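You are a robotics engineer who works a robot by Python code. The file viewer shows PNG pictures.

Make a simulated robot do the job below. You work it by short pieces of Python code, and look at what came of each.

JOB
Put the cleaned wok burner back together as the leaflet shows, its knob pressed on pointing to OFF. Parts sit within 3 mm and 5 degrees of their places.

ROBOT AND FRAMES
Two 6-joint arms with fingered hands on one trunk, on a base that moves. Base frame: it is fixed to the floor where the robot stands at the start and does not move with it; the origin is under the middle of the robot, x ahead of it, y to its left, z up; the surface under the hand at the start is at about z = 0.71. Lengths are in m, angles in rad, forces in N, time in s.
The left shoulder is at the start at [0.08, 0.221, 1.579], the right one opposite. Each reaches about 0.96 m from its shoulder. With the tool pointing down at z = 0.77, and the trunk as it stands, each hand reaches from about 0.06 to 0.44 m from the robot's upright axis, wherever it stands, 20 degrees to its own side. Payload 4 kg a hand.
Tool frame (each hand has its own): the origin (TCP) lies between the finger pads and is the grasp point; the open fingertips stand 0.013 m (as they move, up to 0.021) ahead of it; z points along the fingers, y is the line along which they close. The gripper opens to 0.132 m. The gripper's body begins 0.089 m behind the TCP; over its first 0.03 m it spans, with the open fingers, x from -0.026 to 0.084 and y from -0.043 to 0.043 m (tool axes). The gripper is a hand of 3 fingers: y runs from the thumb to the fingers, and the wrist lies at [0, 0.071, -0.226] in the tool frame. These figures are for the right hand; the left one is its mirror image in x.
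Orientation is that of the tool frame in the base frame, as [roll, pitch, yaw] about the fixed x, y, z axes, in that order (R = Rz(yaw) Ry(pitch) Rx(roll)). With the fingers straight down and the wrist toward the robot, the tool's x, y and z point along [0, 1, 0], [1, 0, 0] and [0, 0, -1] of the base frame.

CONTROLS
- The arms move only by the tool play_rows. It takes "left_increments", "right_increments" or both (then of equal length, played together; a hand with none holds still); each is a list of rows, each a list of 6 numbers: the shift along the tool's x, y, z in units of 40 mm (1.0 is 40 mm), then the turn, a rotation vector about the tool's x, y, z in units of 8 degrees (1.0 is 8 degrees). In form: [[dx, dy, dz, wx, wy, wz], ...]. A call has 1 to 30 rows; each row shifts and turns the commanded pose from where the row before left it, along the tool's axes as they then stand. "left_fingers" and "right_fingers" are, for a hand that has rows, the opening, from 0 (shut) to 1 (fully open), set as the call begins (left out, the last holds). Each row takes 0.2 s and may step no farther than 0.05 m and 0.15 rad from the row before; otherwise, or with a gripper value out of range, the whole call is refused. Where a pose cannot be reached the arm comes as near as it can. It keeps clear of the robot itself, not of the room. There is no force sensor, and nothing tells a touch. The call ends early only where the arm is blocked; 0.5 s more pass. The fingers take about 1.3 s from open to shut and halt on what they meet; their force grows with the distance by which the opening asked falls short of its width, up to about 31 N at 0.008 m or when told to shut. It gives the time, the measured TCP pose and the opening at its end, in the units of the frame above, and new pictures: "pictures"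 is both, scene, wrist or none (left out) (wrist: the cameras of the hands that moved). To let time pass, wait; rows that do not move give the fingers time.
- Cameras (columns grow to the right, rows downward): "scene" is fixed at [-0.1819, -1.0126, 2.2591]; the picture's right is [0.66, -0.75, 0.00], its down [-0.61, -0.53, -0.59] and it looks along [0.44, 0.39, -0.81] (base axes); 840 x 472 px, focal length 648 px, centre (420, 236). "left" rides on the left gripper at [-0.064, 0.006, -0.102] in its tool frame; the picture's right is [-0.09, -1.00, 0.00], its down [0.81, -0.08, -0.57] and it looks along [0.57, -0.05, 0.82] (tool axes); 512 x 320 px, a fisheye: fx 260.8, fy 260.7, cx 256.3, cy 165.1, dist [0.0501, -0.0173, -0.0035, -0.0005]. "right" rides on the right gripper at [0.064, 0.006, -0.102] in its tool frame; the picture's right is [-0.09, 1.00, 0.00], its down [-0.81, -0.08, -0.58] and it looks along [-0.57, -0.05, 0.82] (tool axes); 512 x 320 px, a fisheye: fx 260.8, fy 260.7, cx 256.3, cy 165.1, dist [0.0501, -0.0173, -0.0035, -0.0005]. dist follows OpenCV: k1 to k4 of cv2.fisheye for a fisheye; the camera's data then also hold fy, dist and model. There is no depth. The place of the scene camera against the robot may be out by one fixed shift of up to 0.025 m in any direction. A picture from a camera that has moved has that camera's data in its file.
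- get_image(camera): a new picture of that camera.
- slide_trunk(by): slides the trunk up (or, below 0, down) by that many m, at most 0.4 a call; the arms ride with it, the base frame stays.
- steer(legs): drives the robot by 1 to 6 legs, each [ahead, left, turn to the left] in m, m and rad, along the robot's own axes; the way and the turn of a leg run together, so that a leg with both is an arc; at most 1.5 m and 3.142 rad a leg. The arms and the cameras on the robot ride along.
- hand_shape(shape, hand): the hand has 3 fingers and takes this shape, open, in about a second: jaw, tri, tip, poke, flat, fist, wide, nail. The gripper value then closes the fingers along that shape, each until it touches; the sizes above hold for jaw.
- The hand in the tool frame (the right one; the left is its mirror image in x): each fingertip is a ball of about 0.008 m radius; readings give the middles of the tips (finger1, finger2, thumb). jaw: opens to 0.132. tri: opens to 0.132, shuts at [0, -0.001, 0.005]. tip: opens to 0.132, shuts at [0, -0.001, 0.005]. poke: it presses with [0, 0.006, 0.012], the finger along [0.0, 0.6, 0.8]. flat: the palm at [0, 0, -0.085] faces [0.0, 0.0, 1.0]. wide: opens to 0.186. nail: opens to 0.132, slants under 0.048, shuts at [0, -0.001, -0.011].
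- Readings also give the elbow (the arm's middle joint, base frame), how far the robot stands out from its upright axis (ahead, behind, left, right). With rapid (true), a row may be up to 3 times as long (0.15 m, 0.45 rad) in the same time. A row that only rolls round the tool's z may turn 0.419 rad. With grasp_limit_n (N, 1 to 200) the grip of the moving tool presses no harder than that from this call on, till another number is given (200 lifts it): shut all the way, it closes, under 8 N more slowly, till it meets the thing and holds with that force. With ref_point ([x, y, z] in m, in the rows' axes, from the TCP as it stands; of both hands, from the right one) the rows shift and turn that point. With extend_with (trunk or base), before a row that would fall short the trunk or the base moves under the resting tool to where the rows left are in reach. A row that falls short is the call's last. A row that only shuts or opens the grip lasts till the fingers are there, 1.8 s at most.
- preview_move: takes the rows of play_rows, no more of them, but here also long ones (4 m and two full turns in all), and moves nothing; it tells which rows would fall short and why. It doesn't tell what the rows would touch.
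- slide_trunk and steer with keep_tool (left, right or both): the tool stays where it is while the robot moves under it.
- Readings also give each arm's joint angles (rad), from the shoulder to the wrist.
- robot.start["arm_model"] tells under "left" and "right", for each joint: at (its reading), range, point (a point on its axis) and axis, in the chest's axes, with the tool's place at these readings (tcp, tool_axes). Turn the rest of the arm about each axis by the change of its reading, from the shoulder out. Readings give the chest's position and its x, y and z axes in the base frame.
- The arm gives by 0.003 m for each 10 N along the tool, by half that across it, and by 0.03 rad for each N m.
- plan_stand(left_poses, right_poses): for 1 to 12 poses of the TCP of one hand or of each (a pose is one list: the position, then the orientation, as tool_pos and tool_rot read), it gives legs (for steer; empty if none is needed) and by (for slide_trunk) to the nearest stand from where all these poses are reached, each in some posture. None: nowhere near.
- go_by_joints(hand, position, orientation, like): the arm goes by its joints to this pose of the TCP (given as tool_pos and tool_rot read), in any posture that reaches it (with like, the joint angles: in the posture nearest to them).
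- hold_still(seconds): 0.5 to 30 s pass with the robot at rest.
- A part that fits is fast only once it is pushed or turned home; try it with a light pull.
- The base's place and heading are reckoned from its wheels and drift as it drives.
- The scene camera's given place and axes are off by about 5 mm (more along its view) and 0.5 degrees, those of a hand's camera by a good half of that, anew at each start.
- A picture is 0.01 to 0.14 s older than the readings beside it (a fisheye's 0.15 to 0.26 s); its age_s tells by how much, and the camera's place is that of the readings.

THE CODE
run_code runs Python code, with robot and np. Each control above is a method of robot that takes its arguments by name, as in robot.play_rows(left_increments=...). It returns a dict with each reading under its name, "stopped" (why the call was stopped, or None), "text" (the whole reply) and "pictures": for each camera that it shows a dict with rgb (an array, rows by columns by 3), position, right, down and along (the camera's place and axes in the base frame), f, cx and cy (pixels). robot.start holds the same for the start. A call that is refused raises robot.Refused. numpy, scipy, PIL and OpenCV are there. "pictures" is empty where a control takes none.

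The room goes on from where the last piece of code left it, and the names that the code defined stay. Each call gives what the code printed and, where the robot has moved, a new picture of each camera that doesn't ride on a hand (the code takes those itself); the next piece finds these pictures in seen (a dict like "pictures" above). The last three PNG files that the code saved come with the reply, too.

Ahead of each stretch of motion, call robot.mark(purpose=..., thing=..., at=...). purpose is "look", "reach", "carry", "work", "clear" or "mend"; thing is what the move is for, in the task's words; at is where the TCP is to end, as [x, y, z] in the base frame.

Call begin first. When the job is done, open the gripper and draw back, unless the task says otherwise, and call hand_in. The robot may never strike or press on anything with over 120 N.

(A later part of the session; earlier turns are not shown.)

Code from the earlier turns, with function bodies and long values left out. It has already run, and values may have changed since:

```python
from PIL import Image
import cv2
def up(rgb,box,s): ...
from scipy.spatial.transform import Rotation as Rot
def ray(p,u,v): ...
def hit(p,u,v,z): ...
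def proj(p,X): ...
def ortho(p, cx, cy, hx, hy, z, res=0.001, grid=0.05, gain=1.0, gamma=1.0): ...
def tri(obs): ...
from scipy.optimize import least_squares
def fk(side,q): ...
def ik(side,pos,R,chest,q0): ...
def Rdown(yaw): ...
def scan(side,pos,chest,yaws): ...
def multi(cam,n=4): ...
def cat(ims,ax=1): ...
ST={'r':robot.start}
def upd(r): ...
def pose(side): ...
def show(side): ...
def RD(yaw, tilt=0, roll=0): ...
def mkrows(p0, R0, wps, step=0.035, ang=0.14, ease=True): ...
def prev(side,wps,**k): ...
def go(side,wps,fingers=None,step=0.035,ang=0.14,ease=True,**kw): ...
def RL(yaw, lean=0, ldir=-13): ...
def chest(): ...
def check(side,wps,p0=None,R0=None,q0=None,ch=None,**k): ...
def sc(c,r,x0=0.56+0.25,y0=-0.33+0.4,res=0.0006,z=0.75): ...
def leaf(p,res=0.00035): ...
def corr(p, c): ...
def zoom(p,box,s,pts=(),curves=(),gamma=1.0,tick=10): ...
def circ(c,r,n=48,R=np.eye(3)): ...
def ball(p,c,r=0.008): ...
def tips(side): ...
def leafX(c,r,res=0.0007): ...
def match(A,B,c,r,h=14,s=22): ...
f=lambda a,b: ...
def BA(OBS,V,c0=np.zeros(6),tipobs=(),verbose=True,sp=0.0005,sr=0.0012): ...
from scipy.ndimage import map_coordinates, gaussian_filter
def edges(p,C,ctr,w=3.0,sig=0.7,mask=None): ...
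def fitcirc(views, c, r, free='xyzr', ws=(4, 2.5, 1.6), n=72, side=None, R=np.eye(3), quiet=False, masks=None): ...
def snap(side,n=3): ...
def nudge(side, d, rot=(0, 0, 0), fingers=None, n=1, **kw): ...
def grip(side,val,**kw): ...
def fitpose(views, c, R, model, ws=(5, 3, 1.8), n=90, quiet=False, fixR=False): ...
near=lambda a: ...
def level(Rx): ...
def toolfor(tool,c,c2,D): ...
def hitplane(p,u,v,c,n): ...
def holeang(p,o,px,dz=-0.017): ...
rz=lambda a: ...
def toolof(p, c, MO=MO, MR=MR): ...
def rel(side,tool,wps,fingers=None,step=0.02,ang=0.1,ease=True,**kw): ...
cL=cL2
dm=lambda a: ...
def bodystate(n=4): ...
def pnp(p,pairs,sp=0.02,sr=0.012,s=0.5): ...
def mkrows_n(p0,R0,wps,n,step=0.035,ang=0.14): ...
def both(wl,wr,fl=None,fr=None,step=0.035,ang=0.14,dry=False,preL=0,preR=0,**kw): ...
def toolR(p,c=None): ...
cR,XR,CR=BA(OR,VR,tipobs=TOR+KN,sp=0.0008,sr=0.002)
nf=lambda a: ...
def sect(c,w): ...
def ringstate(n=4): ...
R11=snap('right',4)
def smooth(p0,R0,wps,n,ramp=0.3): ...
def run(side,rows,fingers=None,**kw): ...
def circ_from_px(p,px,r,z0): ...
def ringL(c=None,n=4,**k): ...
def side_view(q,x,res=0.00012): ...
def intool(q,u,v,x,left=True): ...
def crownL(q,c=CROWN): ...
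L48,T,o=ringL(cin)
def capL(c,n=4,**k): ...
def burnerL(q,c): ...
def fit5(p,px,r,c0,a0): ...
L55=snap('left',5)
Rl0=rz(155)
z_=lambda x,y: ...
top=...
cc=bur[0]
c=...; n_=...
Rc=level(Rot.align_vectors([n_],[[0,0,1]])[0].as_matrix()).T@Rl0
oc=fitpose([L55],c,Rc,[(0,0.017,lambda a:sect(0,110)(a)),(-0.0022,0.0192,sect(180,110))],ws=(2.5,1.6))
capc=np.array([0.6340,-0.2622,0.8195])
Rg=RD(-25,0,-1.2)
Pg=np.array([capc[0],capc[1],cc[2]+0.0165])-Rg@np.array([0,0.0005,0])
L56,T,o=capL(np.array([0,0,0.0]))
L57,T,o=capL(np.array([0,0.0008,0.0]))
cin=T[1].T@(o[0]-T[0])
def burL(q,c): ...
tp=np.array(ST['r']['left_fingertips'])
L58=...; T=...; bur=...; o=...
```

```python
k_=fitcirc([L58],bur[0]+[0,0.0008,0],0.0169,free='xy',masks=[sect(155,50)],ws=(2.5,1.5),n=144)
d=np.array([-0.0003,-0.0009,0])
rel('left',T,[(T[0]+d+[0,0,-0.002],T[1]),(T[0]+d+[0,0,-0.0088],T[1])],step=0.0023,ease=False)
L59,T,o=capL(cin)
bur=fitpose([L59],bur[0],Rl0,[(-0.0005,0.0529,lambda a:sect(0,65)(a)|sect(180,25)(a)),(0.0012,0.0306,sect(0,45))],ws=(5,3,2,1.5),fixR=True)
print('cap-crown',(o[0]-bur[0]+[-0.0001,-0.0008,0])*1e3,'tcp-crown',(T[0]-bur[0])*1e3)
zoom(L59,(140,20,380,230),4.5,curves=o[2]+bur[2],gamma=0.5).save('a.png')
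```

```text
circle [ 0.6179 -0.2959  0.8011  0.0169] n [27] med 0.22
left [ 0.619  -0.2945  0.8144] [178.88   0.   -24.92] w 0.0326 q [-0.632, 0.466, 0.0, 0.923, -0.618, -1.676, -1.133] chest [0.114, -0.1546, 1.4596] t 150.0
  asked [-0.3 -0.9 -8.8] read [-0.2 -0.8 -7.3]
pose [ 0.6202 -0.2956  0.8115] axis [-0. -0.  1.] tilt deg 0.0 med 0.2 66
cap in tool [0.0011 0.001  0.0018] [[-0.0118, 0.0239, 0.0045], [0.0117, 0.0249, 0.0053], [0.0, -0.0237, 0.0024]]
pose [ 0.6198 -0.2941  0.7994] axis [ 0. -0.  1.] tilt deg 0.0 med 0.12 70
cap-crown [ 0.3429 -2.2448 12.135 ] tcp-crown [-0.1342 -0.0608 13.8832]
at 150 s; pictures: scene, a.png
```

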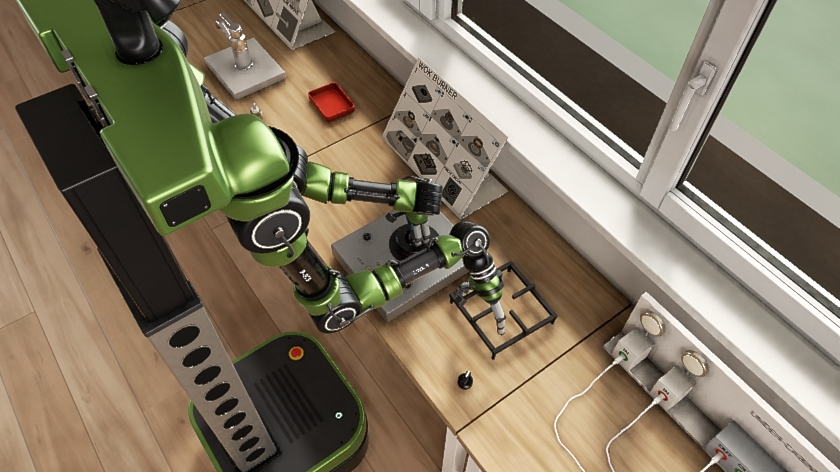

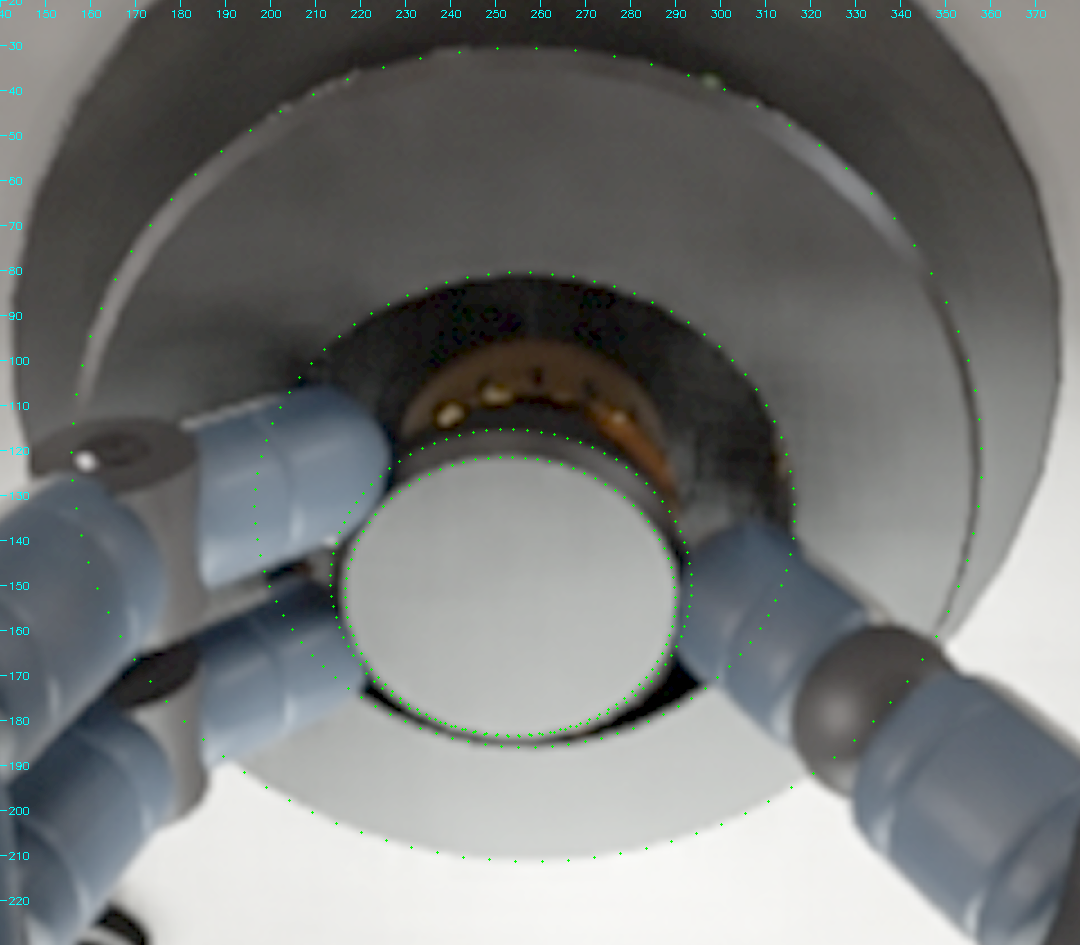

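```python
for q,b_ in ((L48,None),(L58,None),(L59,None)):
    Tq=toolof(q,cL)
    d_=fitcirc([q],[0.6185,-0.2935,0.770],0.0742,free='xyz',masks=[lambda a:sect(155+55,25)(a)|sect(155-62,28)(a)],n=180,ws=(7,4,2,1.5),quiet=True)
    r_=fitpose([q],d_[:3]+[0,-0.001,0.0325],Rl0,[(-0.0017,0.0529,lambda a:sect(0,65)(a)|sect(180,25)(a)),(0,0.0306,sect(0,45))],ws=(5,3,2,1.5),fixR=True,quiet=True)
    k_=fitcirc([q],d_[:3]+[0,-0.0005,0.0165],0.0169,free='xy',masks=[sect(155,55)],n=180,ws=(4,2,1.5),quiet=True)
    print('ring-dish',((r_[0]-d_[:3])*1e3).round(1),'crownbase-dish',((k_[:3]-d_[:3])*1e3).round(1),'cap-dish',((Tq[0]+Tq[1]@np.array([0.0004,0.0011,0])-d_[:3])*1e3).round(1))
zoom(L59,(120,0,400,230),4.5,curves=[circ(d_[:3],d_[3],90),circ(k_[:3],k_[3])],gamma=0.45).save('a.png')
```

```text
ring-dish [-0.5 -0.9 32.7] crownbase-dish [-0.6  0.4 16.5] cap-dish [-1.9 -1.7 31.5]
ring-dish [-0.5 -0.8 32.4] crownbase-dish [-0.4  0.1 16.5] cap-dish [-0.1  0.8 52.7]
ring-dish [-0.5 -0.9 32.2] crownbase-dish [-0.6  0.1 16.5] cap-dish [-0.7 -2.1 44.9]
at 150 s; pictures: a.png
```

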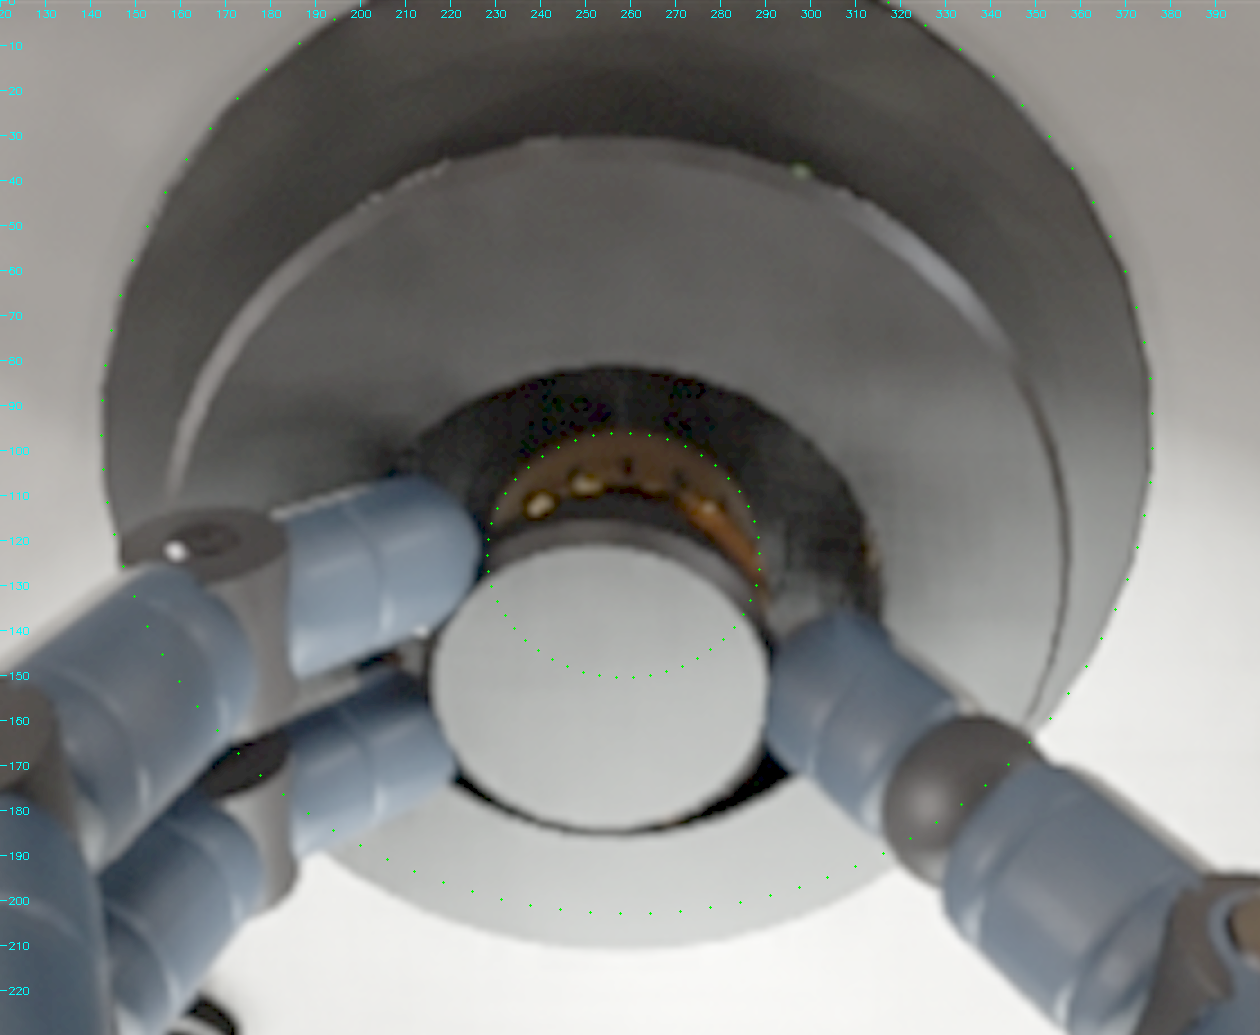

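```python
def capoff(n=4):
    q=snap('left',n); Tq=toolof(q,cL)
    d_=fitcirc([q],[0.6185,-0.2935,0.770],0.0742,free='xyz',masks=[lambda a:sect(155+55,25)(a)|sect(155-62,28)(a)],n=180,ws=(7,4,2,1.5),quiet=True)
    e=Tq[0]+Tq[1]@np.array([0.0004,0.0011,0])-(d_[:3]+[-0.0005,-0.0001,0.0313]); print('cap-crown',(e*1e3).round(1)); return q,Tq,e,d_
nudge('left',[0.0001,0.0018,0.0],n=2)
L60,T,e,d_=capoff()
cat([zoom(q,(190,80,330,200),4.5,gamma=0.5) for q in (L59,L60)]).save('a.png')
```

```text
left [ 0.6177 -0.2927  0.8137] [178.88   0.   -24.98] w 0.0326 q [-0.63, 0.464, 0.0, 0.925, -0.618, -1.676, -1.134] chest [0.114, -0.1548, 1.4595] t 150.8
  moved mm [-1.3  1.8 -0.7]
cap-crown [-0.2 -0.9 12.6]
at 151 s; pictures: scene, a.png
```

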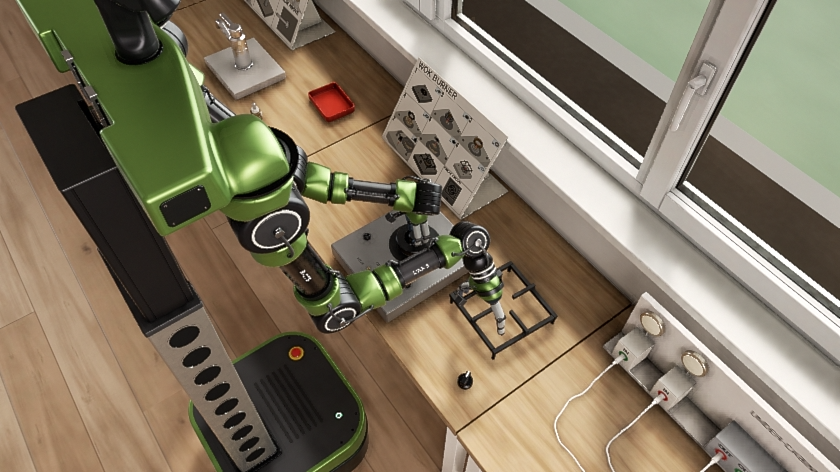

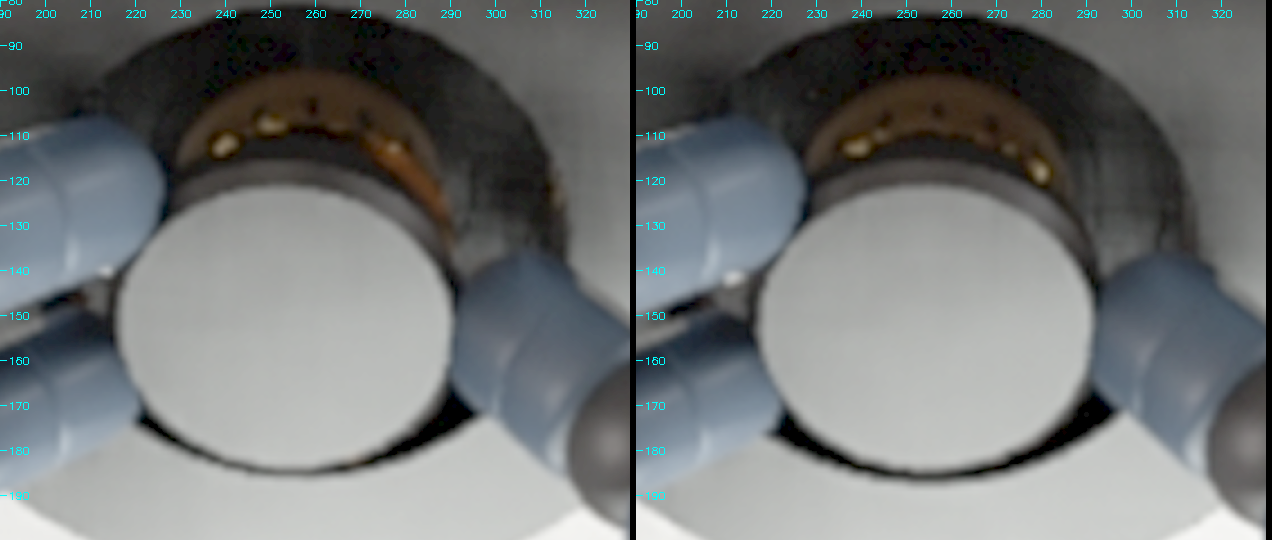

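```python
robot.mark(purpose='clear',thing='small inner cap',at=[0.618,-0.28,0.84])
grip('left',0.33)
L61,T,e,d_=capoff()
o=fitpose([L61],d_[:3]+[-0.0005,0,0.0313+0.007],Rl0,[(0.0022,0.0171,None)],ws=(7,4,2,1.5))
print('cap origin - crown',(o[0]-d_[:3]-[-0.0005,-0.0001,0.0313])*1e3)
zoom(L61,(170,70,350,210),7,curves=o[2],gamma=0.5).save('a.png')
```

```text
left [ 0.6187 -0.2933  0.8166] [178.65  -0.11 -25.1 ] w 0.0439 q [-0.628, 0.463, 0.0, 0.934, -0.616, -1.677, -1.138] chest [0.1123, -0.1543, 1.4583] t 152.5
  tips [[-0.0123, 0.0287, 0.005], [0.0118, 0.0306, 0.0049], [-0.0002, -0.0284, 0.0025]]
cap-crown [-0.1 -0.9 14.4]
pose [ 0.6171 -0.2938  0.8095] axis [-0.0103  0.0018  0.9999] tilt deg 0.6 med 0.1 92
cap origin - crown [-1.4376  0.6308  8.1252]
at 153 s; pictures: scene, a.png
```

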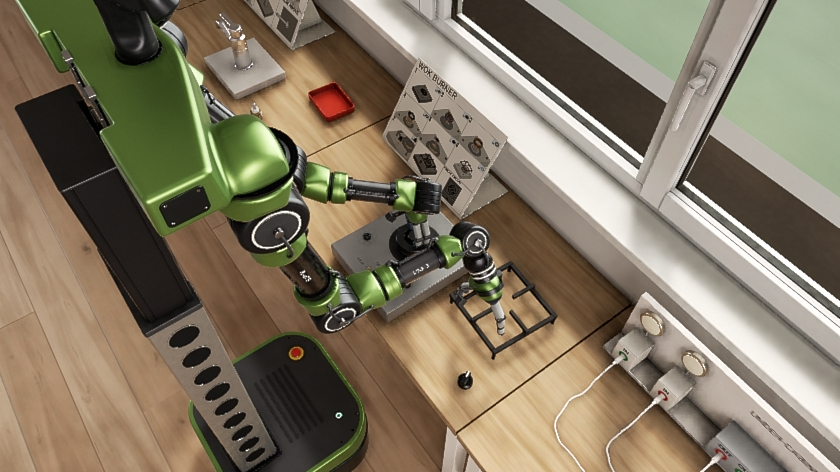

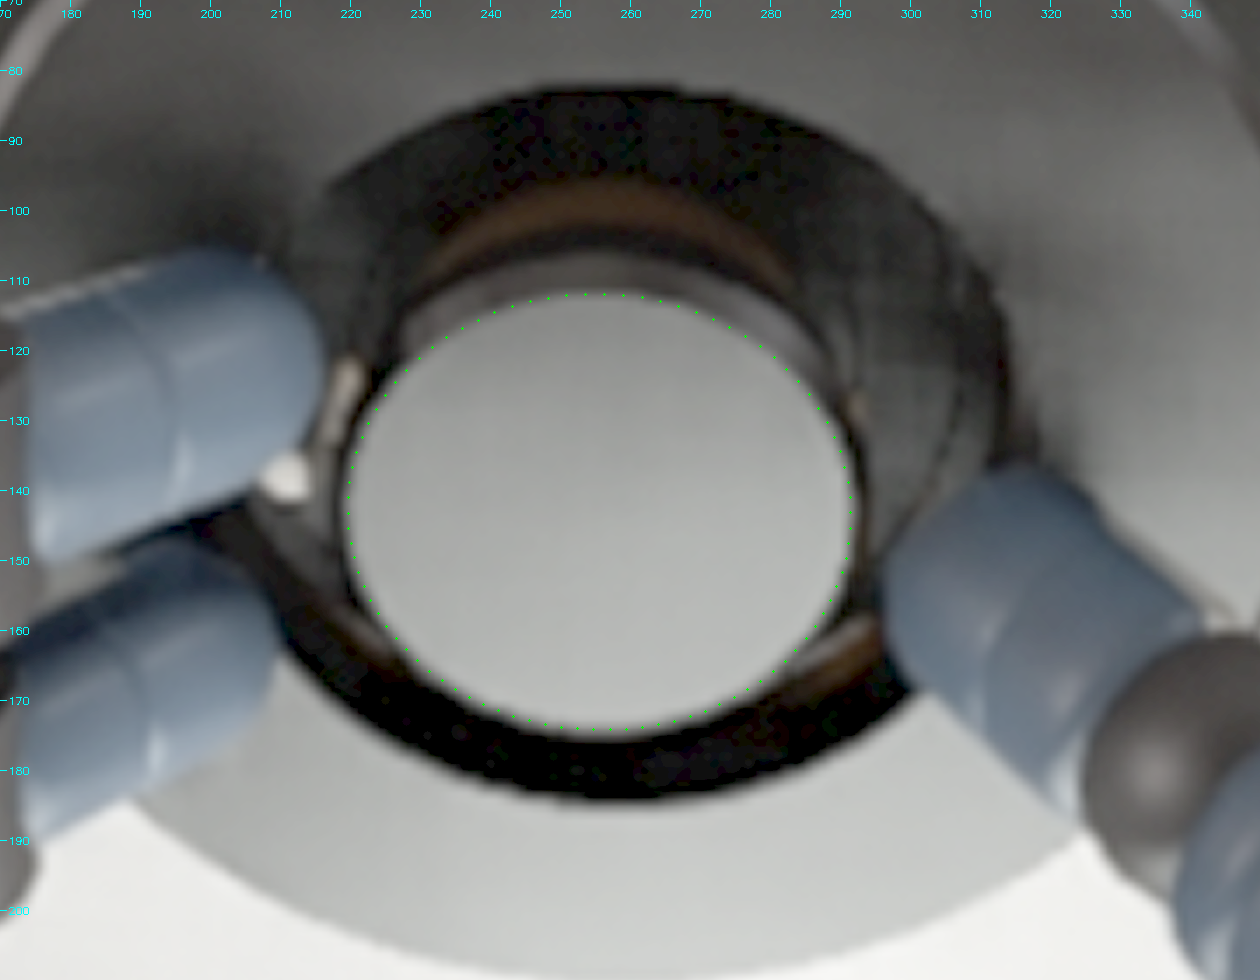

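```python
GS=dict(a=0.0985,w=0.012,h=0.012,bw=0.008,bh=0.014,ri=0.033,ro=0.1045,fl=0.030,fr=0.0038)
def gboxes(s):
    a,w,h=s['a'],s['w'],s['h']; B=[]
    for k in range(4):
        Rk=rz(90*k)
        B.append((Rk,np.array([a,0,-h/2]),np.array([w/2,a+w/2,h/2])))
        B.append((Rk,np.array([(s['ri']+s['ro'])/2,0,s['bh']/2]),np.array([(s['ro']-s['ri'])/2,s['bw']/2,s['bh']/2])))
    return B
def gsamples(s,cam):
    # silhouette samples in the part frame (origin: middle, level of the frame's top); cam = camera position in the part frame
    P_=[];D_=[];N_=[];K_=[]
    for bi,(Rk,c,e) in enumerate(gboxes(s)):
        cl=Rk.T@cam-c
        for ax in range(3):
            u,v=[i for i in range(3) if i!=ax]
            for su in (-1,1):
                for sv in (-1,1):
                    n={0:1,1:22,2:1}[ax] if bi%2==0 else {0:9,1:2,2:2}[ax]
                    if bi%2==0 and ax!=1: continue
                    for t in (np.arange(n)+.5)/n*2-1:
                        p=np.zeros(3); p[ax]=t*e[ax]; p[u]=su*e[u]; p[v]=sv*e[v]
                        d=np.zeros(3); d[ax]=1; nn=np.zeros(3); nn[u]=su; nn[v]=sv
                        P_.append(Rk@(p+c)); D_.append(Rk@d); N_.append(Rk@nn); K_.append((su*cl[u]>e[u])!=(sv*cl[v]>e[v]))
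    for k in range(4):
        c=rz(90*k)@np.array([s['a'],s['a'],0]); d=cam-c; side=np.array([-d[1],d[0],0]); side/=np.linalg.norm(side)
        for sg in (-1,1):
            for z in np.linspace(0.25,0.9,4):
                P_.append(c+sg*side*s['fr']+[0,0,-s['h']-s['fl']*z]); D_.append(np.array([0,0,1.])); N_.append(sg*side); K_.append(True)
    return np.array(P_),np.array(D_),np.array(N_),np.array(K_)
def gsil(p,c,R,s):
    m=np.zeros((320*3,512*3),np.uint8)
    for Rk,cb,e in gboxes(s):
        ax=np.argmax(e); n=12
        for i in range(n):
            lo=-e.copy(); hi=e.copy(); lo[ax]=-e[ax]+2*e[ax]*i/n; hi[ax]=-e[ax]+2*e[ax]*(i+1)/n
            V_=np.array([[x,y,z] for x in (lo[0],hi[0]) for y in (lo[1],hi[1]) for z in (lo[2],hi[2])])
            uv=proj(p,c+(V_+cb)@Rk.T@R.T)
            if np.abs(uv).max()<3000: cv2.fillConvexPoly(m,cv2.convexHull((uv*3+1).round().astype(np.int32)),1)
    return m
def fitgrate(views,c,R,s,free=(),ws=(6,3.5,2),masks=None,fixtilt=False,thr=25):
    s=dict(s); c=np.array(c,float)
    for w in ws:
        E=[]
        for vi,p in enumerate(views):
            cam=R.T@(p['position']-c); P_,D_,N_,K_=gsamples(s,cam); X=c+P_@R.T; uv=proj(p,X)
            t=proj(p,X+1e-4*D_@R.T)-uv; nn=np.stack([t[:,1],-t[:,0]],1); nn/=np.linalg.norm(nn,axis=1)[:,None]+1e-12
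            nn*=np.sign(((proj(p,X+1e-4*N_@R.T)-uv)*nn).sum(1))[:,None]
            sil=gsil(p,c,R,s); g=gaussian_filter(p['rgb'].astype(float).mean(2),0.5); ss=np.arange(-w,w+.01,0.2); e=[]
            for i in np.where(K_)[0]:
                q=uv[i]+ss[:,None]*nn[i]
                if q[:,0].min()<2 or q[:,1].min()<2 or q[:,0].max()>509 or q[:,1].max()>317: continue
                if any(sil[min(959,max(0,int(y*3+1))),min(1535,max(0,int(x*3+1)))] for x,y in (uv[i]+1.2*nn[i],uv[i]+3*nn[i])): continue
                if masks and masks[vi] is not None and masks[vi][q[:,1].astype(int),q[:,0].astype(int)].any(): continue
                pr=gaussian_filter(map_coordinates(g,[q[:,1],q[:,0]],order=1),2,mode='nearest'); gr=np.gradient(pr); j=gr.argmax()
                if 1<j<len(ss)-2 and pr[min(j+7,len(ss)-1)]-pr[max(j-7,0)]>thr: e.append((i,q[j],nn[i]))
            E.append((cam,np.array([x[0] for x in e]),np.array([x[1] for x in e]),np.array([x[2] for x in e])))
        def res(x):
            s2=dict(s); s2.update({k:s[k]+x[6+i] for i,k in enumerate(free)}); Rx=Rot.from_rotvec(x[3:6]).as_matrix()@R; o=[]
            for p,(cam,I,Q,NN) in zip(views,E):
                P_=gsamples(s2,cam)[0] if free else cache[id(p)]
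                o.append(((proj(p,c+x[:3]+P_[I]@Rx.T)-Q)*NN).sum(1))
            return np.r_[np.concatenate(o),x[3:5]*(1e4 if fixtilt else 0),x[6:]/0.003]
        cache={id(p):gsamples(s,e[0])[0] for p,e in zip(views,E)}
        o=least_squares(res,np.zeros(6+len(free)),loss='cauchy',f_scale=0.5,x_scale=0.001,max_nfev=25)
        c=c+o.x[:3]; R=Rot.from_rotvec(o.x[3:6]).as_matrix()@R; s.update({k:s[k]+o.x[6+i] for i,k in enumerate(free)})
    print('grate',c,'rpy',np.degrees(Rot.from_matrix(R).as_euler('xyz')).round(2),'n',[len(e[1]) for e in E],'med',np.median(abs(o.fun)).round(2),{k:round(s[k],4) for k in free})
    return c,R,s
def gcurves(p,c,R,s):
    P_,D_,N_,K_=gsamples(s,R.T@(p['position']-c)); return [c+P_[K_]@R.T]
def fmask(polys):
    m=np.zeros((320,512),np.uint8)
    for P_ in polys: cv2.fillPoly(m,[np.array(P_,np.int32)],1)
    return m.astype(bool)
MOPEN=fmask([[(372,95),(420,95),(485,170),(485,320),(355,320)],[(40,215),(90,140),(138,140),(132,230),(150,320),(40,320)]])
gc=np.array([0.6387,-0.5963,0.752]); gR=rz(-16.2)
R11c=corr(R11['raw'],cR)
gc,gR,GS=fitgrate([R11c],gc,gR,GS,masks=[MOPEN],fixtilt=True,ws=(8,5,3))
gc,gR,GS=fitgrate([R11c,CR['R2'],CR['R3']],gc,gR,GS,free=('w','h','bw','bh','ri','ro','fr'),masks=[MOPEN]*3,fixtilt=True,ws=(3,2))
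zoom(R11c,(140,55,420,280),4.5,curves=gcurves(R11c,gc,gR,GS),gamma=0.6,tick=20).save('a.png')
zoom(CR['R2'],(180,185,400,320),5.5,curves=gcurves(CR['R2'],gc,gR,GS),gamma=0.6,tick=20).save('b.png')
```

```text
grate [ 0.6343 -0.5987  0.7553] rpy [ -0.   -0.  -17.1] n [181] med 0.62 {}
grate [ 0.6343 -0.598   0.7541] rpy [ -0.    -0.   -17.19] n [155, 151, 81] med 0.48 {'w': 0.0112, 'h': 0.0117, 'bw': 0.0097, 'bh': 0.0133, 'ri': 0.0309, 'ro': 0.1052, 'fr': 0.0046}
at 153 s; pictures: a.png, b.png
```

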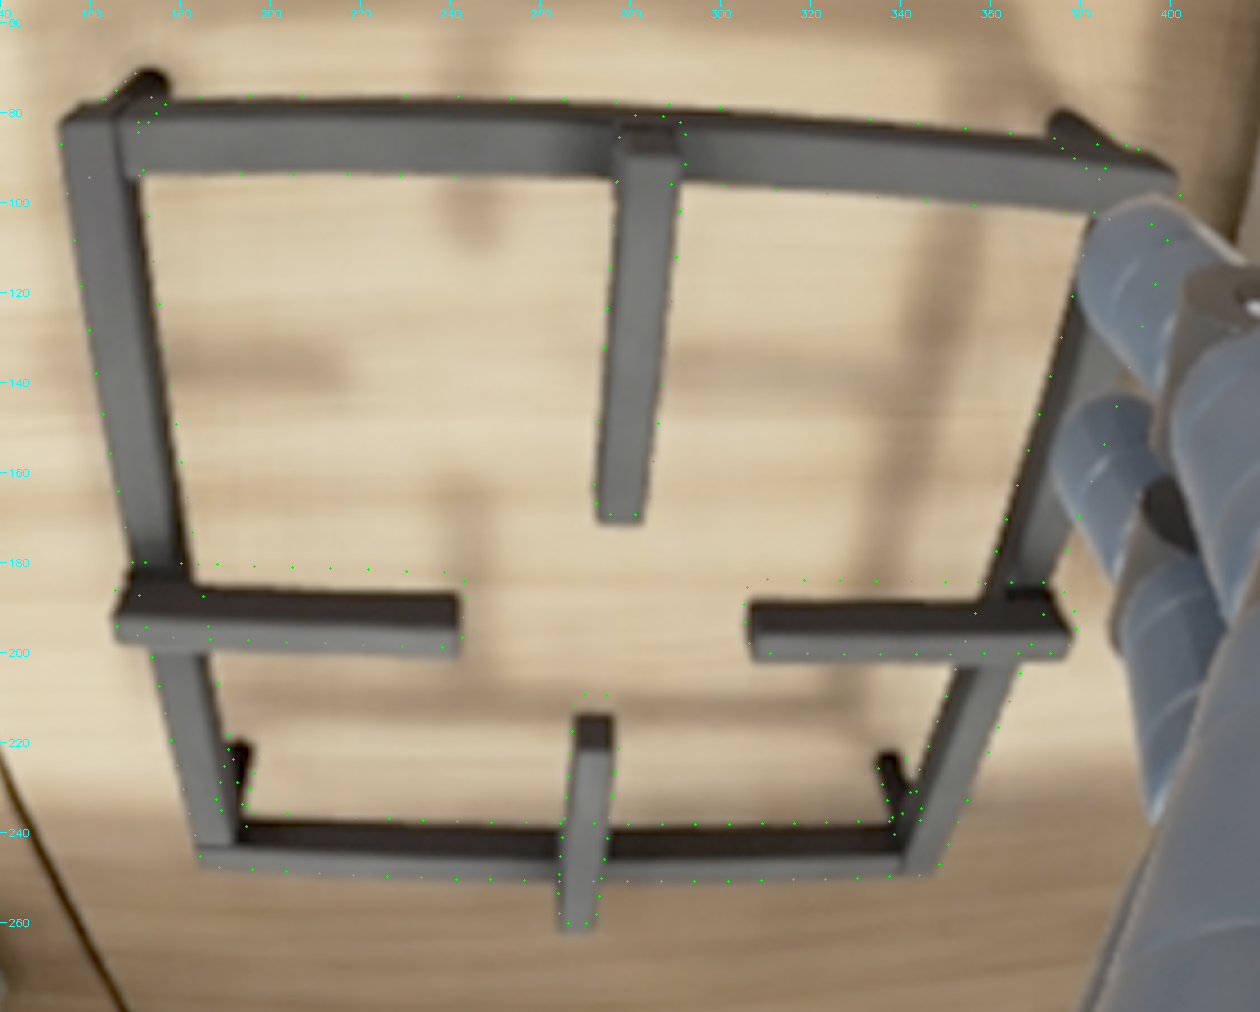

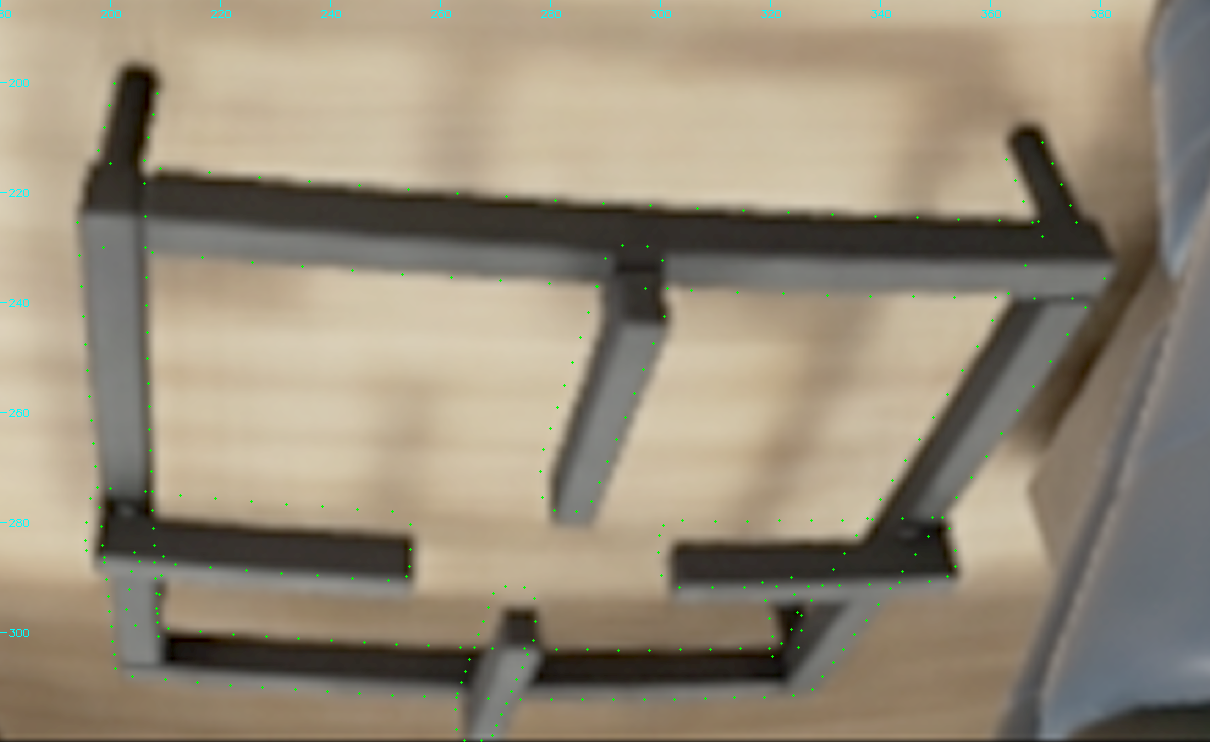

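```python
GS.update(bz=0.006,bh=0.010,bw=0.008,ri=0.033,ro=0.1035,w=0.011,h=0.011,a=0.0983,af=0.0983,fr=0.004)
def gboxes(s):
    a,w,h=s['a'],s['w'],s['h']; B=[]
    for k in range(4):
        Rk=rz(90*k)
        B.append((Rk,np.array([a,0,-h/2]),np.array([w/2,a+w/2,h/2])))
        B.append((Rk,np.array([(s['ri']+s['ro'])/2,0,s['bz']+s['bh']/2]),np.array([(s['ro']-s['ri'])/2,s['bw']/2,s['bh']/2])))
    return B
gc,gR,GS=fitgrate([R11c,CR['R2'],CR['R3']],gc,gR,GS,free=('w','h','bw','bh','bz','ri','ro','fr','a'),masks=[MOPEN]*3,fixtilt=True,ws=(4,3,2,1.5))
g1=fitgrate([R11c],gc,gR,GS,masks=[MOPEN],ws=(3,2))
zoom(R11c,(140,55,420,280),4.5,curves=gcurves(R11c,gc,gR,GS),gamma=0.6,tick=20).save('a.png')
zoom(CR['R2'],(180,185,400,320),5.5,curves=gcurves(CR['R2'],gc,gR,GS),gamma=0.6,tick=20).save('b.png')
print('vol cm3',(4*2*GS['a']*GS['w']*GS['h']+4*(GS['ro']-GS['ri'])*GS['bw']*GS['bh']+4*np.pi*GS['fr']**2*0.035)*1e6)
```

```text
grate [ 0.6352 -0.5974  0.754 ] rpy [ -0.     0.   -17.04] n [150, 164, 88] med 0.29 {'w': 0.0111, 'h': 0.0121, 'bw': 0.0081, 'bh': 0.0086, 'bz': 0.0049, 'ri': 0.0315, 'ro': 0.1056, 'fr': 0.0046, 'a': 0.0991}
grate [ 0.6352 -0.599   0.7532] rpy [ -0.16  -0.32 -17.2 ] n [171] med 0.18 {}
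vol cm3 136.86515982315578
at 153 s; pictures: a.png, b.png
```

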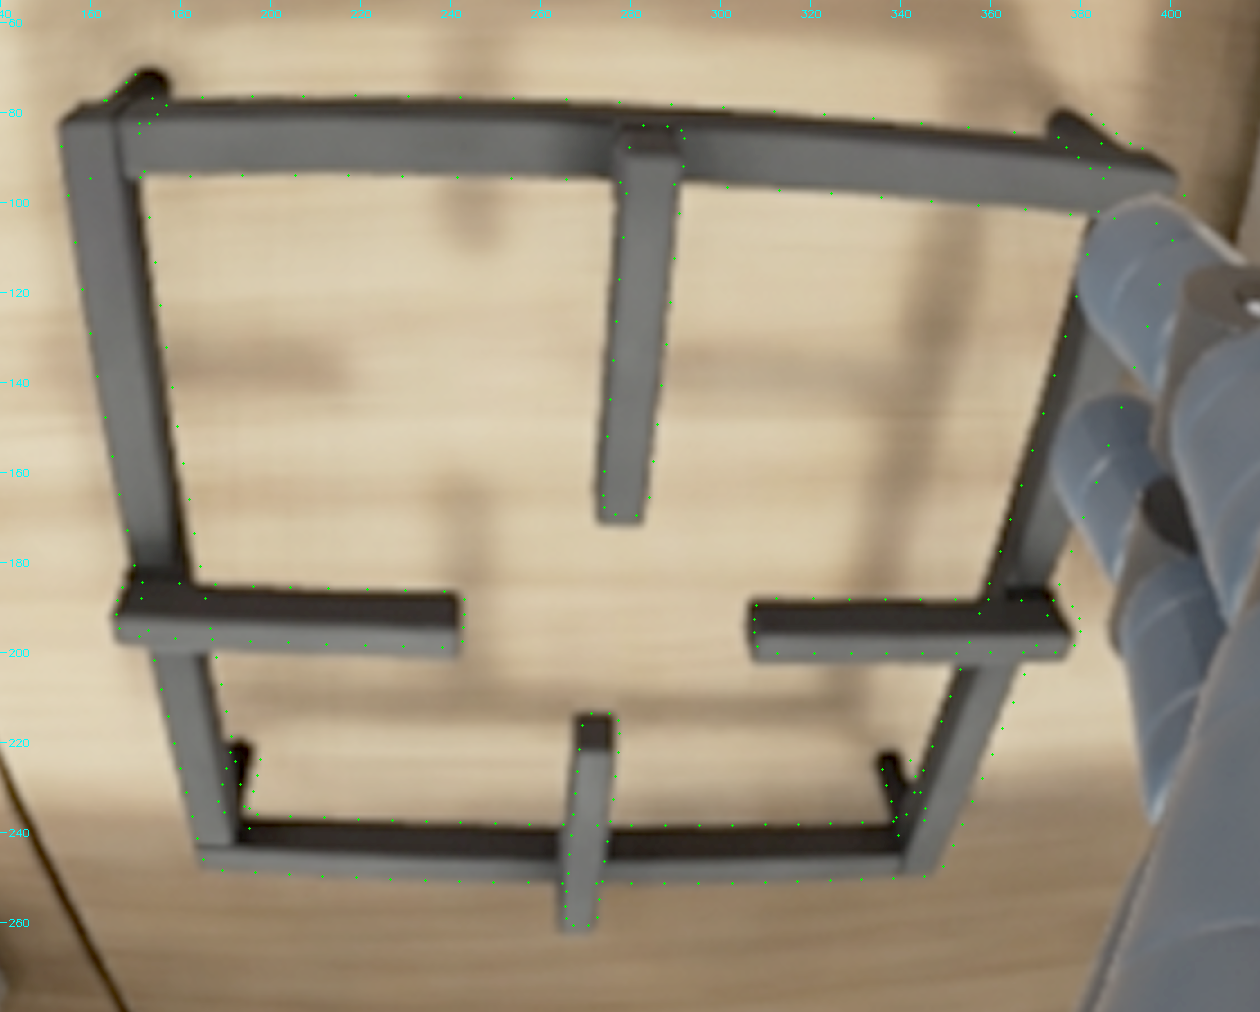

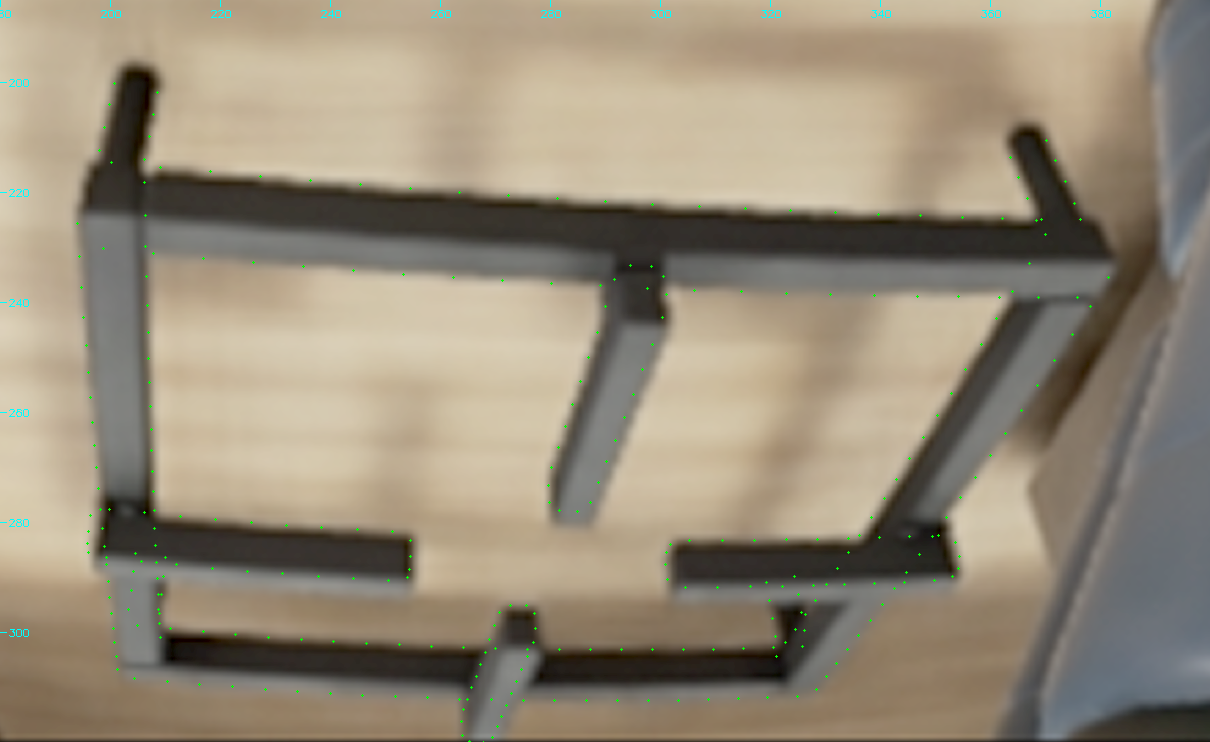

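```python
s=robot.get_image(camera='scene')['pictures']['scene']; Image.fromarray(s['rgb']).resize((1680,944),Image.LANCZOS).save('s.png')
pl=snap('left',3); pr=snap('right',3)
cat([up(pl['rgb'],(0,0,512,320),2),up(pr['rgb'],(0,0,512,320),2)],0).save('h.png')
print(pose('left'),pose('right'))
```

```text
(array([ 0.6187, -0.2933,  0.8166]), array([[ 0.9056, -0.4241, -0.0082],
       [-0.4241, -0.9053, -0.0222],
       [ 0.002 ,  0.0236, -0.9997]])) (array([ 0.5297, -0.5918,  0.8493]), array([[-0.9851,  0.1717, -0.004 ],
       [ 0.1717,  0.9851,  0.0001],
       [ 0.004 , -0.0006, -1.    ]]))
at 153 s; pictures: s.png, h.png
```

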